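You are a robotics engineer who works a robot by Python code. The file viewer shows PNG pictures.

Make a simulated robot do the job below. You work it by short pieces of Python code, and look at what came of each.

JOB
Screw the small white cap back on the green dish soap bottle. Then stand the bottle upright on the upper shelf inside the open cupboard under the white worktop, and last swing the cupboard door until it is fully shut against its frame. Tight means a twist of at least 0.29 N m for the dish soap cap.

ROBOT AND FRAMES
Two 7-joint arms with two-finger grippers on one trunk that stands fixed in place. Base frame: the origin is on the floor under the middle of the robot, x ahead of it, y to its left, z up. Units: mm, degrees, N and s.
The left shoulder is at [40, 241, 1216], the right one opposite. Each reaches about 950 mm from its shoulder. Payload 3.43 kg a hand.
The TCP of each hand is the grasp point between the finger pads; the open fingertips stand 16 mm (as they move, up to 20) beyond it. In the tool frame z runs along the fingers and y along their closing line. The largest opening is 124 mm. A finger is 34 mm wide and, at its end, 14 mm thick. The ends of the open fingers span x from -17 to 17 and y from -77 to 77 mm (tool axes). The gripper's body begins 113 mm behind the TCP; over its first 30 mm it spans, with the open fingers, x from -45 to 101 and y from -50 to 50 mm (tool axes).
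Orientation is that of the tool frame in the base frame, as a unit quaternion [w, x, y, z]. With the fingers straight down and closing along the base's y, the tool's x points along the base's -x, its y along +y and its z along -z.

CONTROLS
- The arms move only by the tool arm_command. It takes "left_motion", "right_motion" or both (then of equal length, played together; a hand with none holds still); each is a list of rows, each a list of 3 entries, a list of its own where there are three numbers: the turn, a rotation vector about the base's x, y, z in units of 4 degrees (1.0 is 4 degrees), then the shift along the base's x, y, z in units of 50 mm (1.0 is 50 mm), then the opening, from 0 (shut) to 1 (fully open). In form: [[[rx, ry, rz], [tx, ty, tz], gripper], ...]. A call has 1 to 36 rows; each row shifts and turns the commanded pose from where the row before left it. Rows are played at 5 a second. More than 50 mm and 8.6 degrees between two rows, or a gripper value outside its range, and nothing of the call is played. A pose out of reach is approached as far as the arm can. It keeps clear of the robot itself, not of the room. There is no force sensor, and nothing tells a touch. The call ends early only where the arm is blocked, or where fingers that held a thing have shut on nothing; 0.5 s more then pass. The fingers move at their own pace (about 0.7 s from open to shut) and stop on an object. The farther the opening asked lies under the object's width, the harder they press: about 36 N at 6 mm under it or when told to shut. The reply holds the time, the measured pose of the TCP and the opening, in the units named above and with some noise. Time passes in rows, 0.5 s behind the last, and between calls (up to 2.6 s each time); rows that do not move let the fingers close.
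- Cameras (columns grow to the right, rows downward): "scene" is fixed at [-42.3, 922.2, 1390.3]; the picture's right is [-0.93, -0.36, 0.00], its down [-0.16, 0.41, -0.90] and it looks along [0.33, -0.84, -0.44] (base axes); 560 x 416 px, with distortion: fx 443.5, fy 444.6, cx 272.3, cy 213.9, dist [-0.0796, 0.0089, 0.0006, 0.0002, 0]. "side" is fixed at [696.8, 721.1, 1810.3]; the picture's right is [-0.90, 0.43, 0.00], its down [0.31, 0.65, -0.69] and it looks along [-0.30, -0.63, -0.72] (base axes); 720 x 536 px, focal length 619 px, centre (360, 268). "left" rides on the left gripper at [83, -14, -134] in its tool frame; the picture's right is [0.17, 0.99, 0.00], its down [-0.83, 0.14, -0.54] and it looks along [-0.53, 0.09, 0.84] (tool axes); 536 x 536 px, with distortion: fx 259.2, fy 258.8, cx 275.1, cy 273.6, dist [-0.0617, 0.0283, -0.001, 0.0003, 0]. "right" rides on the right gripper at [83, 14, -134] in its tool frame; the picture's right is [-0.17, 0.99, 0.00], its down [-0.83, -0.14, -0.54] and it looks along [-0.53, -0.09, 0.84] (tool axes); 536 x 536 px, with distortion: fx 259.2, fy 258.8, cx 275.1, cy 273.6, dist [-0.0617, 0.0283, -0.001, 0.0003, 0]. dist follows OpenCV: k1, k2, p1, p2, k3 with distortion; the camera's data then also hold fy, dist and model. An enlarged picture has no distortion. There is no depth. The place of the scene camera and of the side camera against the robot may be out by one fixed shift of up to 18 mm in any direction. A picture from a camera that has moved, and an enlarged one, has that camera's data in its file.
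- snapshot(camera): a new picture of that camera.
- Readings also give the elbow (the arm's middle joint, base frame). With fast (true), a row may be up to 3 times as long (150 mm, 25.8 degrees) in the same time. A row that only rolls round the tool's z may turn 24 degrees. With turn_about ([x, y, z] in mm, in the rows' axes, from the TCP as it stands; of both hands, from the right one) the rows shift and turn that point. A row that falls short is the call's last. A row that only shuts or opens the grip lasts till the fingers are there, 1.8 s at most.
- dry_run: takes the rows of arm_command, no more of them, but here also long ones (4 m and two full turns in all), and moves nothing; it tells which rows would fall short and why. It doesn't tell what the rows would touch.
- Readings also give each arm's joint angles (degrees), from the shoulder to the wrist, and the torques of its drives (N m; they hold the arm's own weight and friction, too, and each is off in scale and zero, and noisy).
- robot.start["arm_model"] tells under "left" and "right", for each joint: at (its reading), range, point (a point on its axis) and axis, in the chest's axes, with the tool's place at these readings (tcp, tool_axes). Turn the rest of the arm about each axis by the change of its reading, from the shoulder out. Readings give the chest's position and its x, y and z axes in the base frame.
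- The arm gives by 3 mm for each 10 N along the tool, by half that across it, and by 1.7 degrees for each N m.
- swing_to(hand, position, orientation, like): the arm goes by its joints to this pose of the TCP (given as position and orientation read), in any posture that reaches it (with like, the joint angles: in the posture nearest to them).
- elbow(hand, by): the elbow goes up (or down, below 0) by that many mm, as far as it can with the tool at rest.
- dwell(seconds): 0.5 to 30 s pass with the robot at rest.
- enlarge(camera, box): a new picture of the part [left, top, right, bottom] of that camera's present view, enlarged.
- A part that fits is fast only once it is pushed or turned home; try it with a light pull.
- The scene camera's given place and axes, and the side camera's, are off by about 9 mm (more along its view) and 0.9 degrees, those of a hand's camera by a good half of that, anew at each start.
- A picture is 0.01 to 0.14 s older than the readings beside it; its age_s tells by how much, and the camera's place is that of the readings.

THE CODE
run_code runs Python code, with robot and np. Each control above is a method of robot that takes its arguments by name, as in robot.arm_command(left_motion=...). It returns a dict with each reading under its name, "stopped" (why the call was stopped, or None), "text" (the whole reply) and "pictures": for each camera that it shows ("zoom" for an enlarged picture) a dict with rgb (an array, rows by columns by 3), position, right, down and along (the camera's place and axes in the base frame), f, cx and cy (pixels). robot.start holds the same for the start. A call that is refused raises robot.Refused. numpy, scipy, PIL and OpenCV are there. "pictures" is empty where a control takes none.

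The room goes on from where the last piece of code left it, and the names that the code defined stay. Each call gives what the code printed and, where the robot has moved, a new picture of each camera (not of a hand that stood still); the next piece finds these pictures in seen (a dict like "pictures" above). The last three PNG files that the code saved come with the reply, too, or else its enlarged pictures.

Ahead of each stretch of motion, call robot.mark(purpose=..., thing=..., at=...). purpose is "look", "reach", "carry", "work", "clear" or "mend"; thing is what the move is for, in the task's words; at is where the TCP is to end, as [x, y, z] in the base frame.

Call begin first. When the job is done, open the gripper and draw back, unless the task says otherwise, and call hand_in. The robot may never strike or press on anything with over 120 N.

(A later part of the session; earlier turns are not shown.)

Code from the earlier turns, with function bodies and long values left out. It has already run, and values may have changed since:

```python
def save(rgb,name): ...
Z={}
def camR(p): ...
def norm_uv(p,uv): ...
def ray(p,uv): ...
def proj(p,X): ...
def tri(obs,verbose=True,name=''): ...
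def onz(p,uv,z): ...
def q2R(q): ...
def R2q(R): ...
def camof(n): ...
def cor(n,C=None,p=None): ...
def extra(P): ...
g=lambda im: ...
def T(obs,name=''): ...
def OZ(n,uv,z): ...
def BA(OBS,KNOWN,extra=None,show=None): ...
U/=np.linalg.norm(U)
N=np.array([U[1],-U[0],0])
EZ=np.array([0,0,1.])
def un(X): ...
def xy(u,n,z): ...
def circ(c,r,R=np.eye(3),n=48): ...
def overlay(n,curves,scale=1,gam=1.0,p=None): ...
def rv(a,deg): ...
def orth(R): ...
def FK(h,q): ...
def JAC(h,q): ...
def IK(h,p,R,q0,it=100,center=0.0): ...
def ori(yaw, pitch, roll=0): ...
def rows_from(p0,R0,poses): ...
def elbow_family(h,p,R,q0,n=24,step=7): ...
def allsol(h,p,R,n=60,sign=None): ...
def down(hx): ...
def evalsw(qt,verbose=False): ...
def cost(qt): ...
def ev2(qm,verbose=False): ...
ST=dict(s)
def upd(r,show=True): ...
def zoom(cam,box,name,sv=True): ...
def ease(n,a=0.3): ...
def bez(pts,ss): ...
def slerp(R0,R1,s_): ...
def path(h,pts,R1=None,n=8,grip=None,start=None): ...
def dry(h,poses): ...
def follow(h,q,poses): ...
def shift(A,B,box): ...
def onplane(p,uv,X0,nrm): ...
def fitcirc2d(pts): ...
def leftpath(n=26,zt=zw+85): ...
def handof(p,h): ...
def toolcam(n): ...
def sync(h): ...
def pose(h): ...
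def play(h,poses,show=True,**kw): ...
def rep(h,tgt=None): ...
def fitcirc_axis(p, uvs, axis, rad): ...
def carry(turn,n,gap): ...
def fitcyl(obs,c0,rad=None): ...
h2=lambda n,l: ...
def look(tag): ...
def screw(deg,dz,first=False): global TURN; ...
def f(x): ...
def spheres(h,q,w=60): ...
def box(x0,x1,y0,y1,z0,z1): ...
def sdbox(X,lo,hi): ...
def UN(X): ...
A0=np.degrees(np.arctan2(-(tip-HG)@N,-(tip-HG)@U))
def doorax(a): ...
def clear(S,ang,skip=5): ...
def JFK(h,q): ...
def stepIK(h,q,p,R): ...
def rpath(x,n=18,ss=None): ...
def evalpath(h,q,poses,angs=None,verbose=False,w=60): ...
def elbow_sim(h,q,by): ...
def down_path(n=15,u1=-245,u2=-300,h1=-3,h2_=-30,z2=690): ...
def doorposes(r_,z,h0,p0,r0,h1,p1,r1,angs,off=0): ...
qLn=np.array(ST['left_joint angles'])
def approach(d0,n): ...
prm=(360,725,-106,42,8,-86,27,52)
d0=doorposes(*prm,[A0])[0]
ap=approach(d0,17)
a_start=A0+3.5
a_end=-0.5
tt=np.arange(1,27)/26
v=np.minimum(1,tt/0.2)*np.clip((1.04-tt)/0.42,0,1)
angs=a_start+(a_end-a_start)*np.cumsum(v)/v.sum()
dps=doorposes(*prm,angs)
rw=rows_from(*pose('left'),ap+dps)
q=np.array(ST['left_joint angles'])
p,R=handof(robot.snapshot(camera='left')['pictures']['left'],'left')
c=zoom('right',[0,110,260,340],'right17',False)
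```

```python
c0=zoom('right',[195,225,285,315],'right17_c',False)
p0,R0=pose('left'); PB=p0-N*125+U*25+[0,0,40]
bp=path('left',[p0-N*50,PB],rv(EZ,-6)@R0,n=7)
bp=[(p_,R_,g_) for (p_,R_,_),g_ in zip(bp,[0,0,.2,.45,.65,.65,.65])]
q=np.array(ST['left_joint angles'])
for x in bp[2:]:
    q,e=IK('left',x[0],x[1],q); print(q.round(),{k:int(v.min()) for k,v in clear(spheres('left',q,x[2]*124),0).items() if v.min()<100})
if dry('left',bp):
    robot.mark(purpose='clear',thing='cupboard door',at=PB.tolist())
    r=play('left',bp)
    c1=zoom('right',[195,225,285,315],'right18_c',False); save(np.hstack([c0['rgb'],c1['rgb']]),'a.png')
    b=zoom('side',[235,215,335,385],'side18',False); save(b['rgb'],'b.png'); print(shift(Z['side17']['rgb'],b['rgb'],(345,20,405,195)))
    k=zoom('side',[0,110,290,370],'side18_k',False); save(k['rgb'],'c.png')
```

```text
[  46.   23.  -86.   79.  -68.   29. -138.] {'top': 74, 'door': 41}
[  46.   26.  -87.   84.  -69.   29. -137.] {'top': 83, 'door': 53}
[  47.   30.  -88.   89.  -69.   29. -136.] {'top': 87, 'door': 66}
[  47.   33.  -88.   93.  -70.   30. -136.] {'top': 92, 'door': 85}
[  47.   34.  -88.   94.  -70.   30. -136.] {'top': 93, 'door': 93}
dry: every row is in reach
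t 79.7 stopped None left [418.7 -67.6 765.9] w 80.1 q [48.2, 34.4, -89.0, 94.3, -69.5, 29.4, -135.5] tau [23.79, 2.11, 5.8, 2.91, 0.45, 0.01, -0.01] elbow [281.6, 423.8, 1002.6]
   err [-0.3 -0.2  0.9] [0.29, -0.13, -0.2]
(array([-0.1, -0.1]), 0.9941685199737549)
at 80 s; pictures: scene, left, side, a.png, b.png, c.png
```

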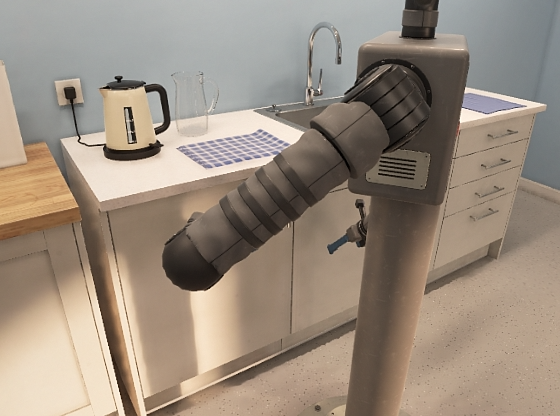

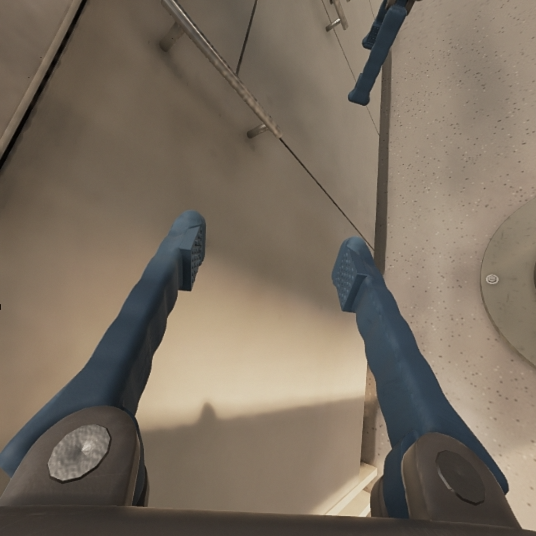

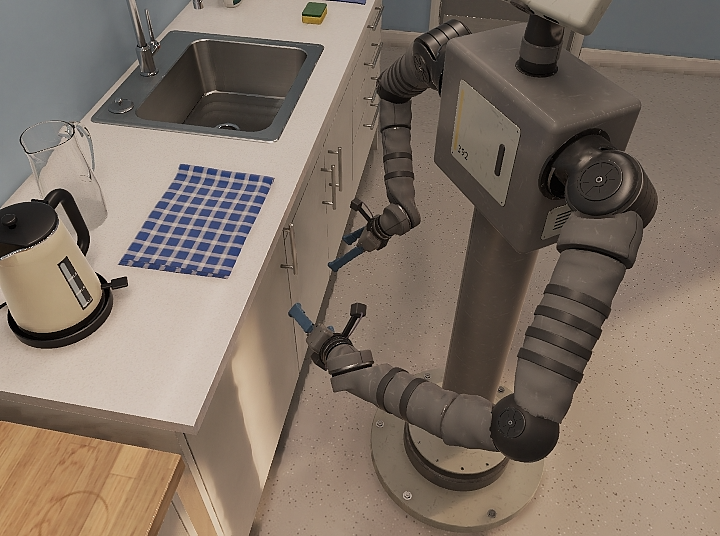

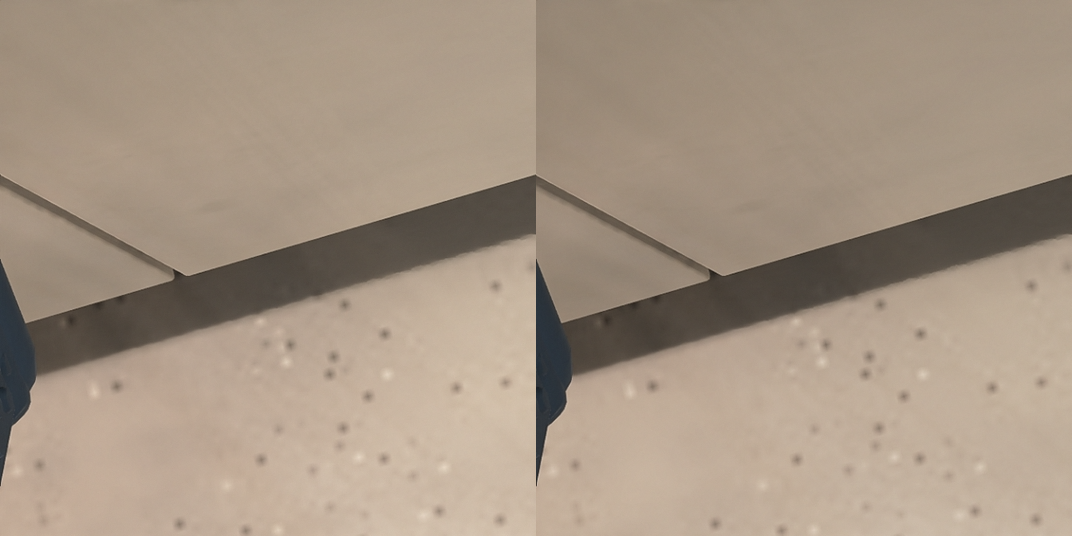

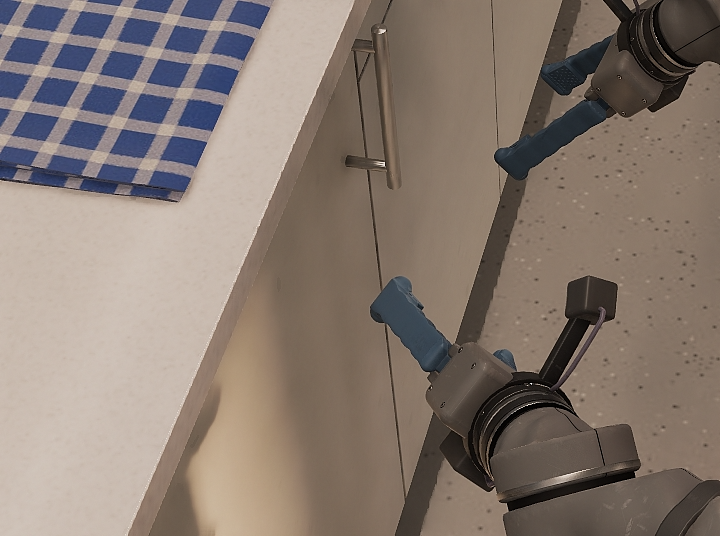

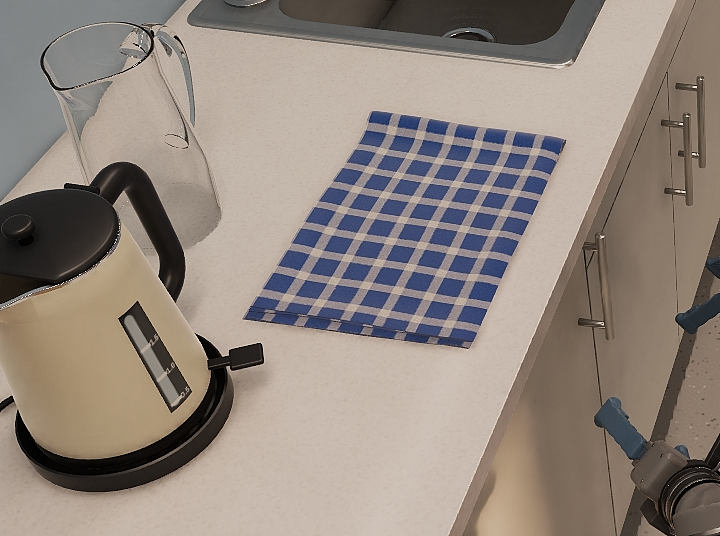

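Request:
hand_in()

```text
Handed in.
```

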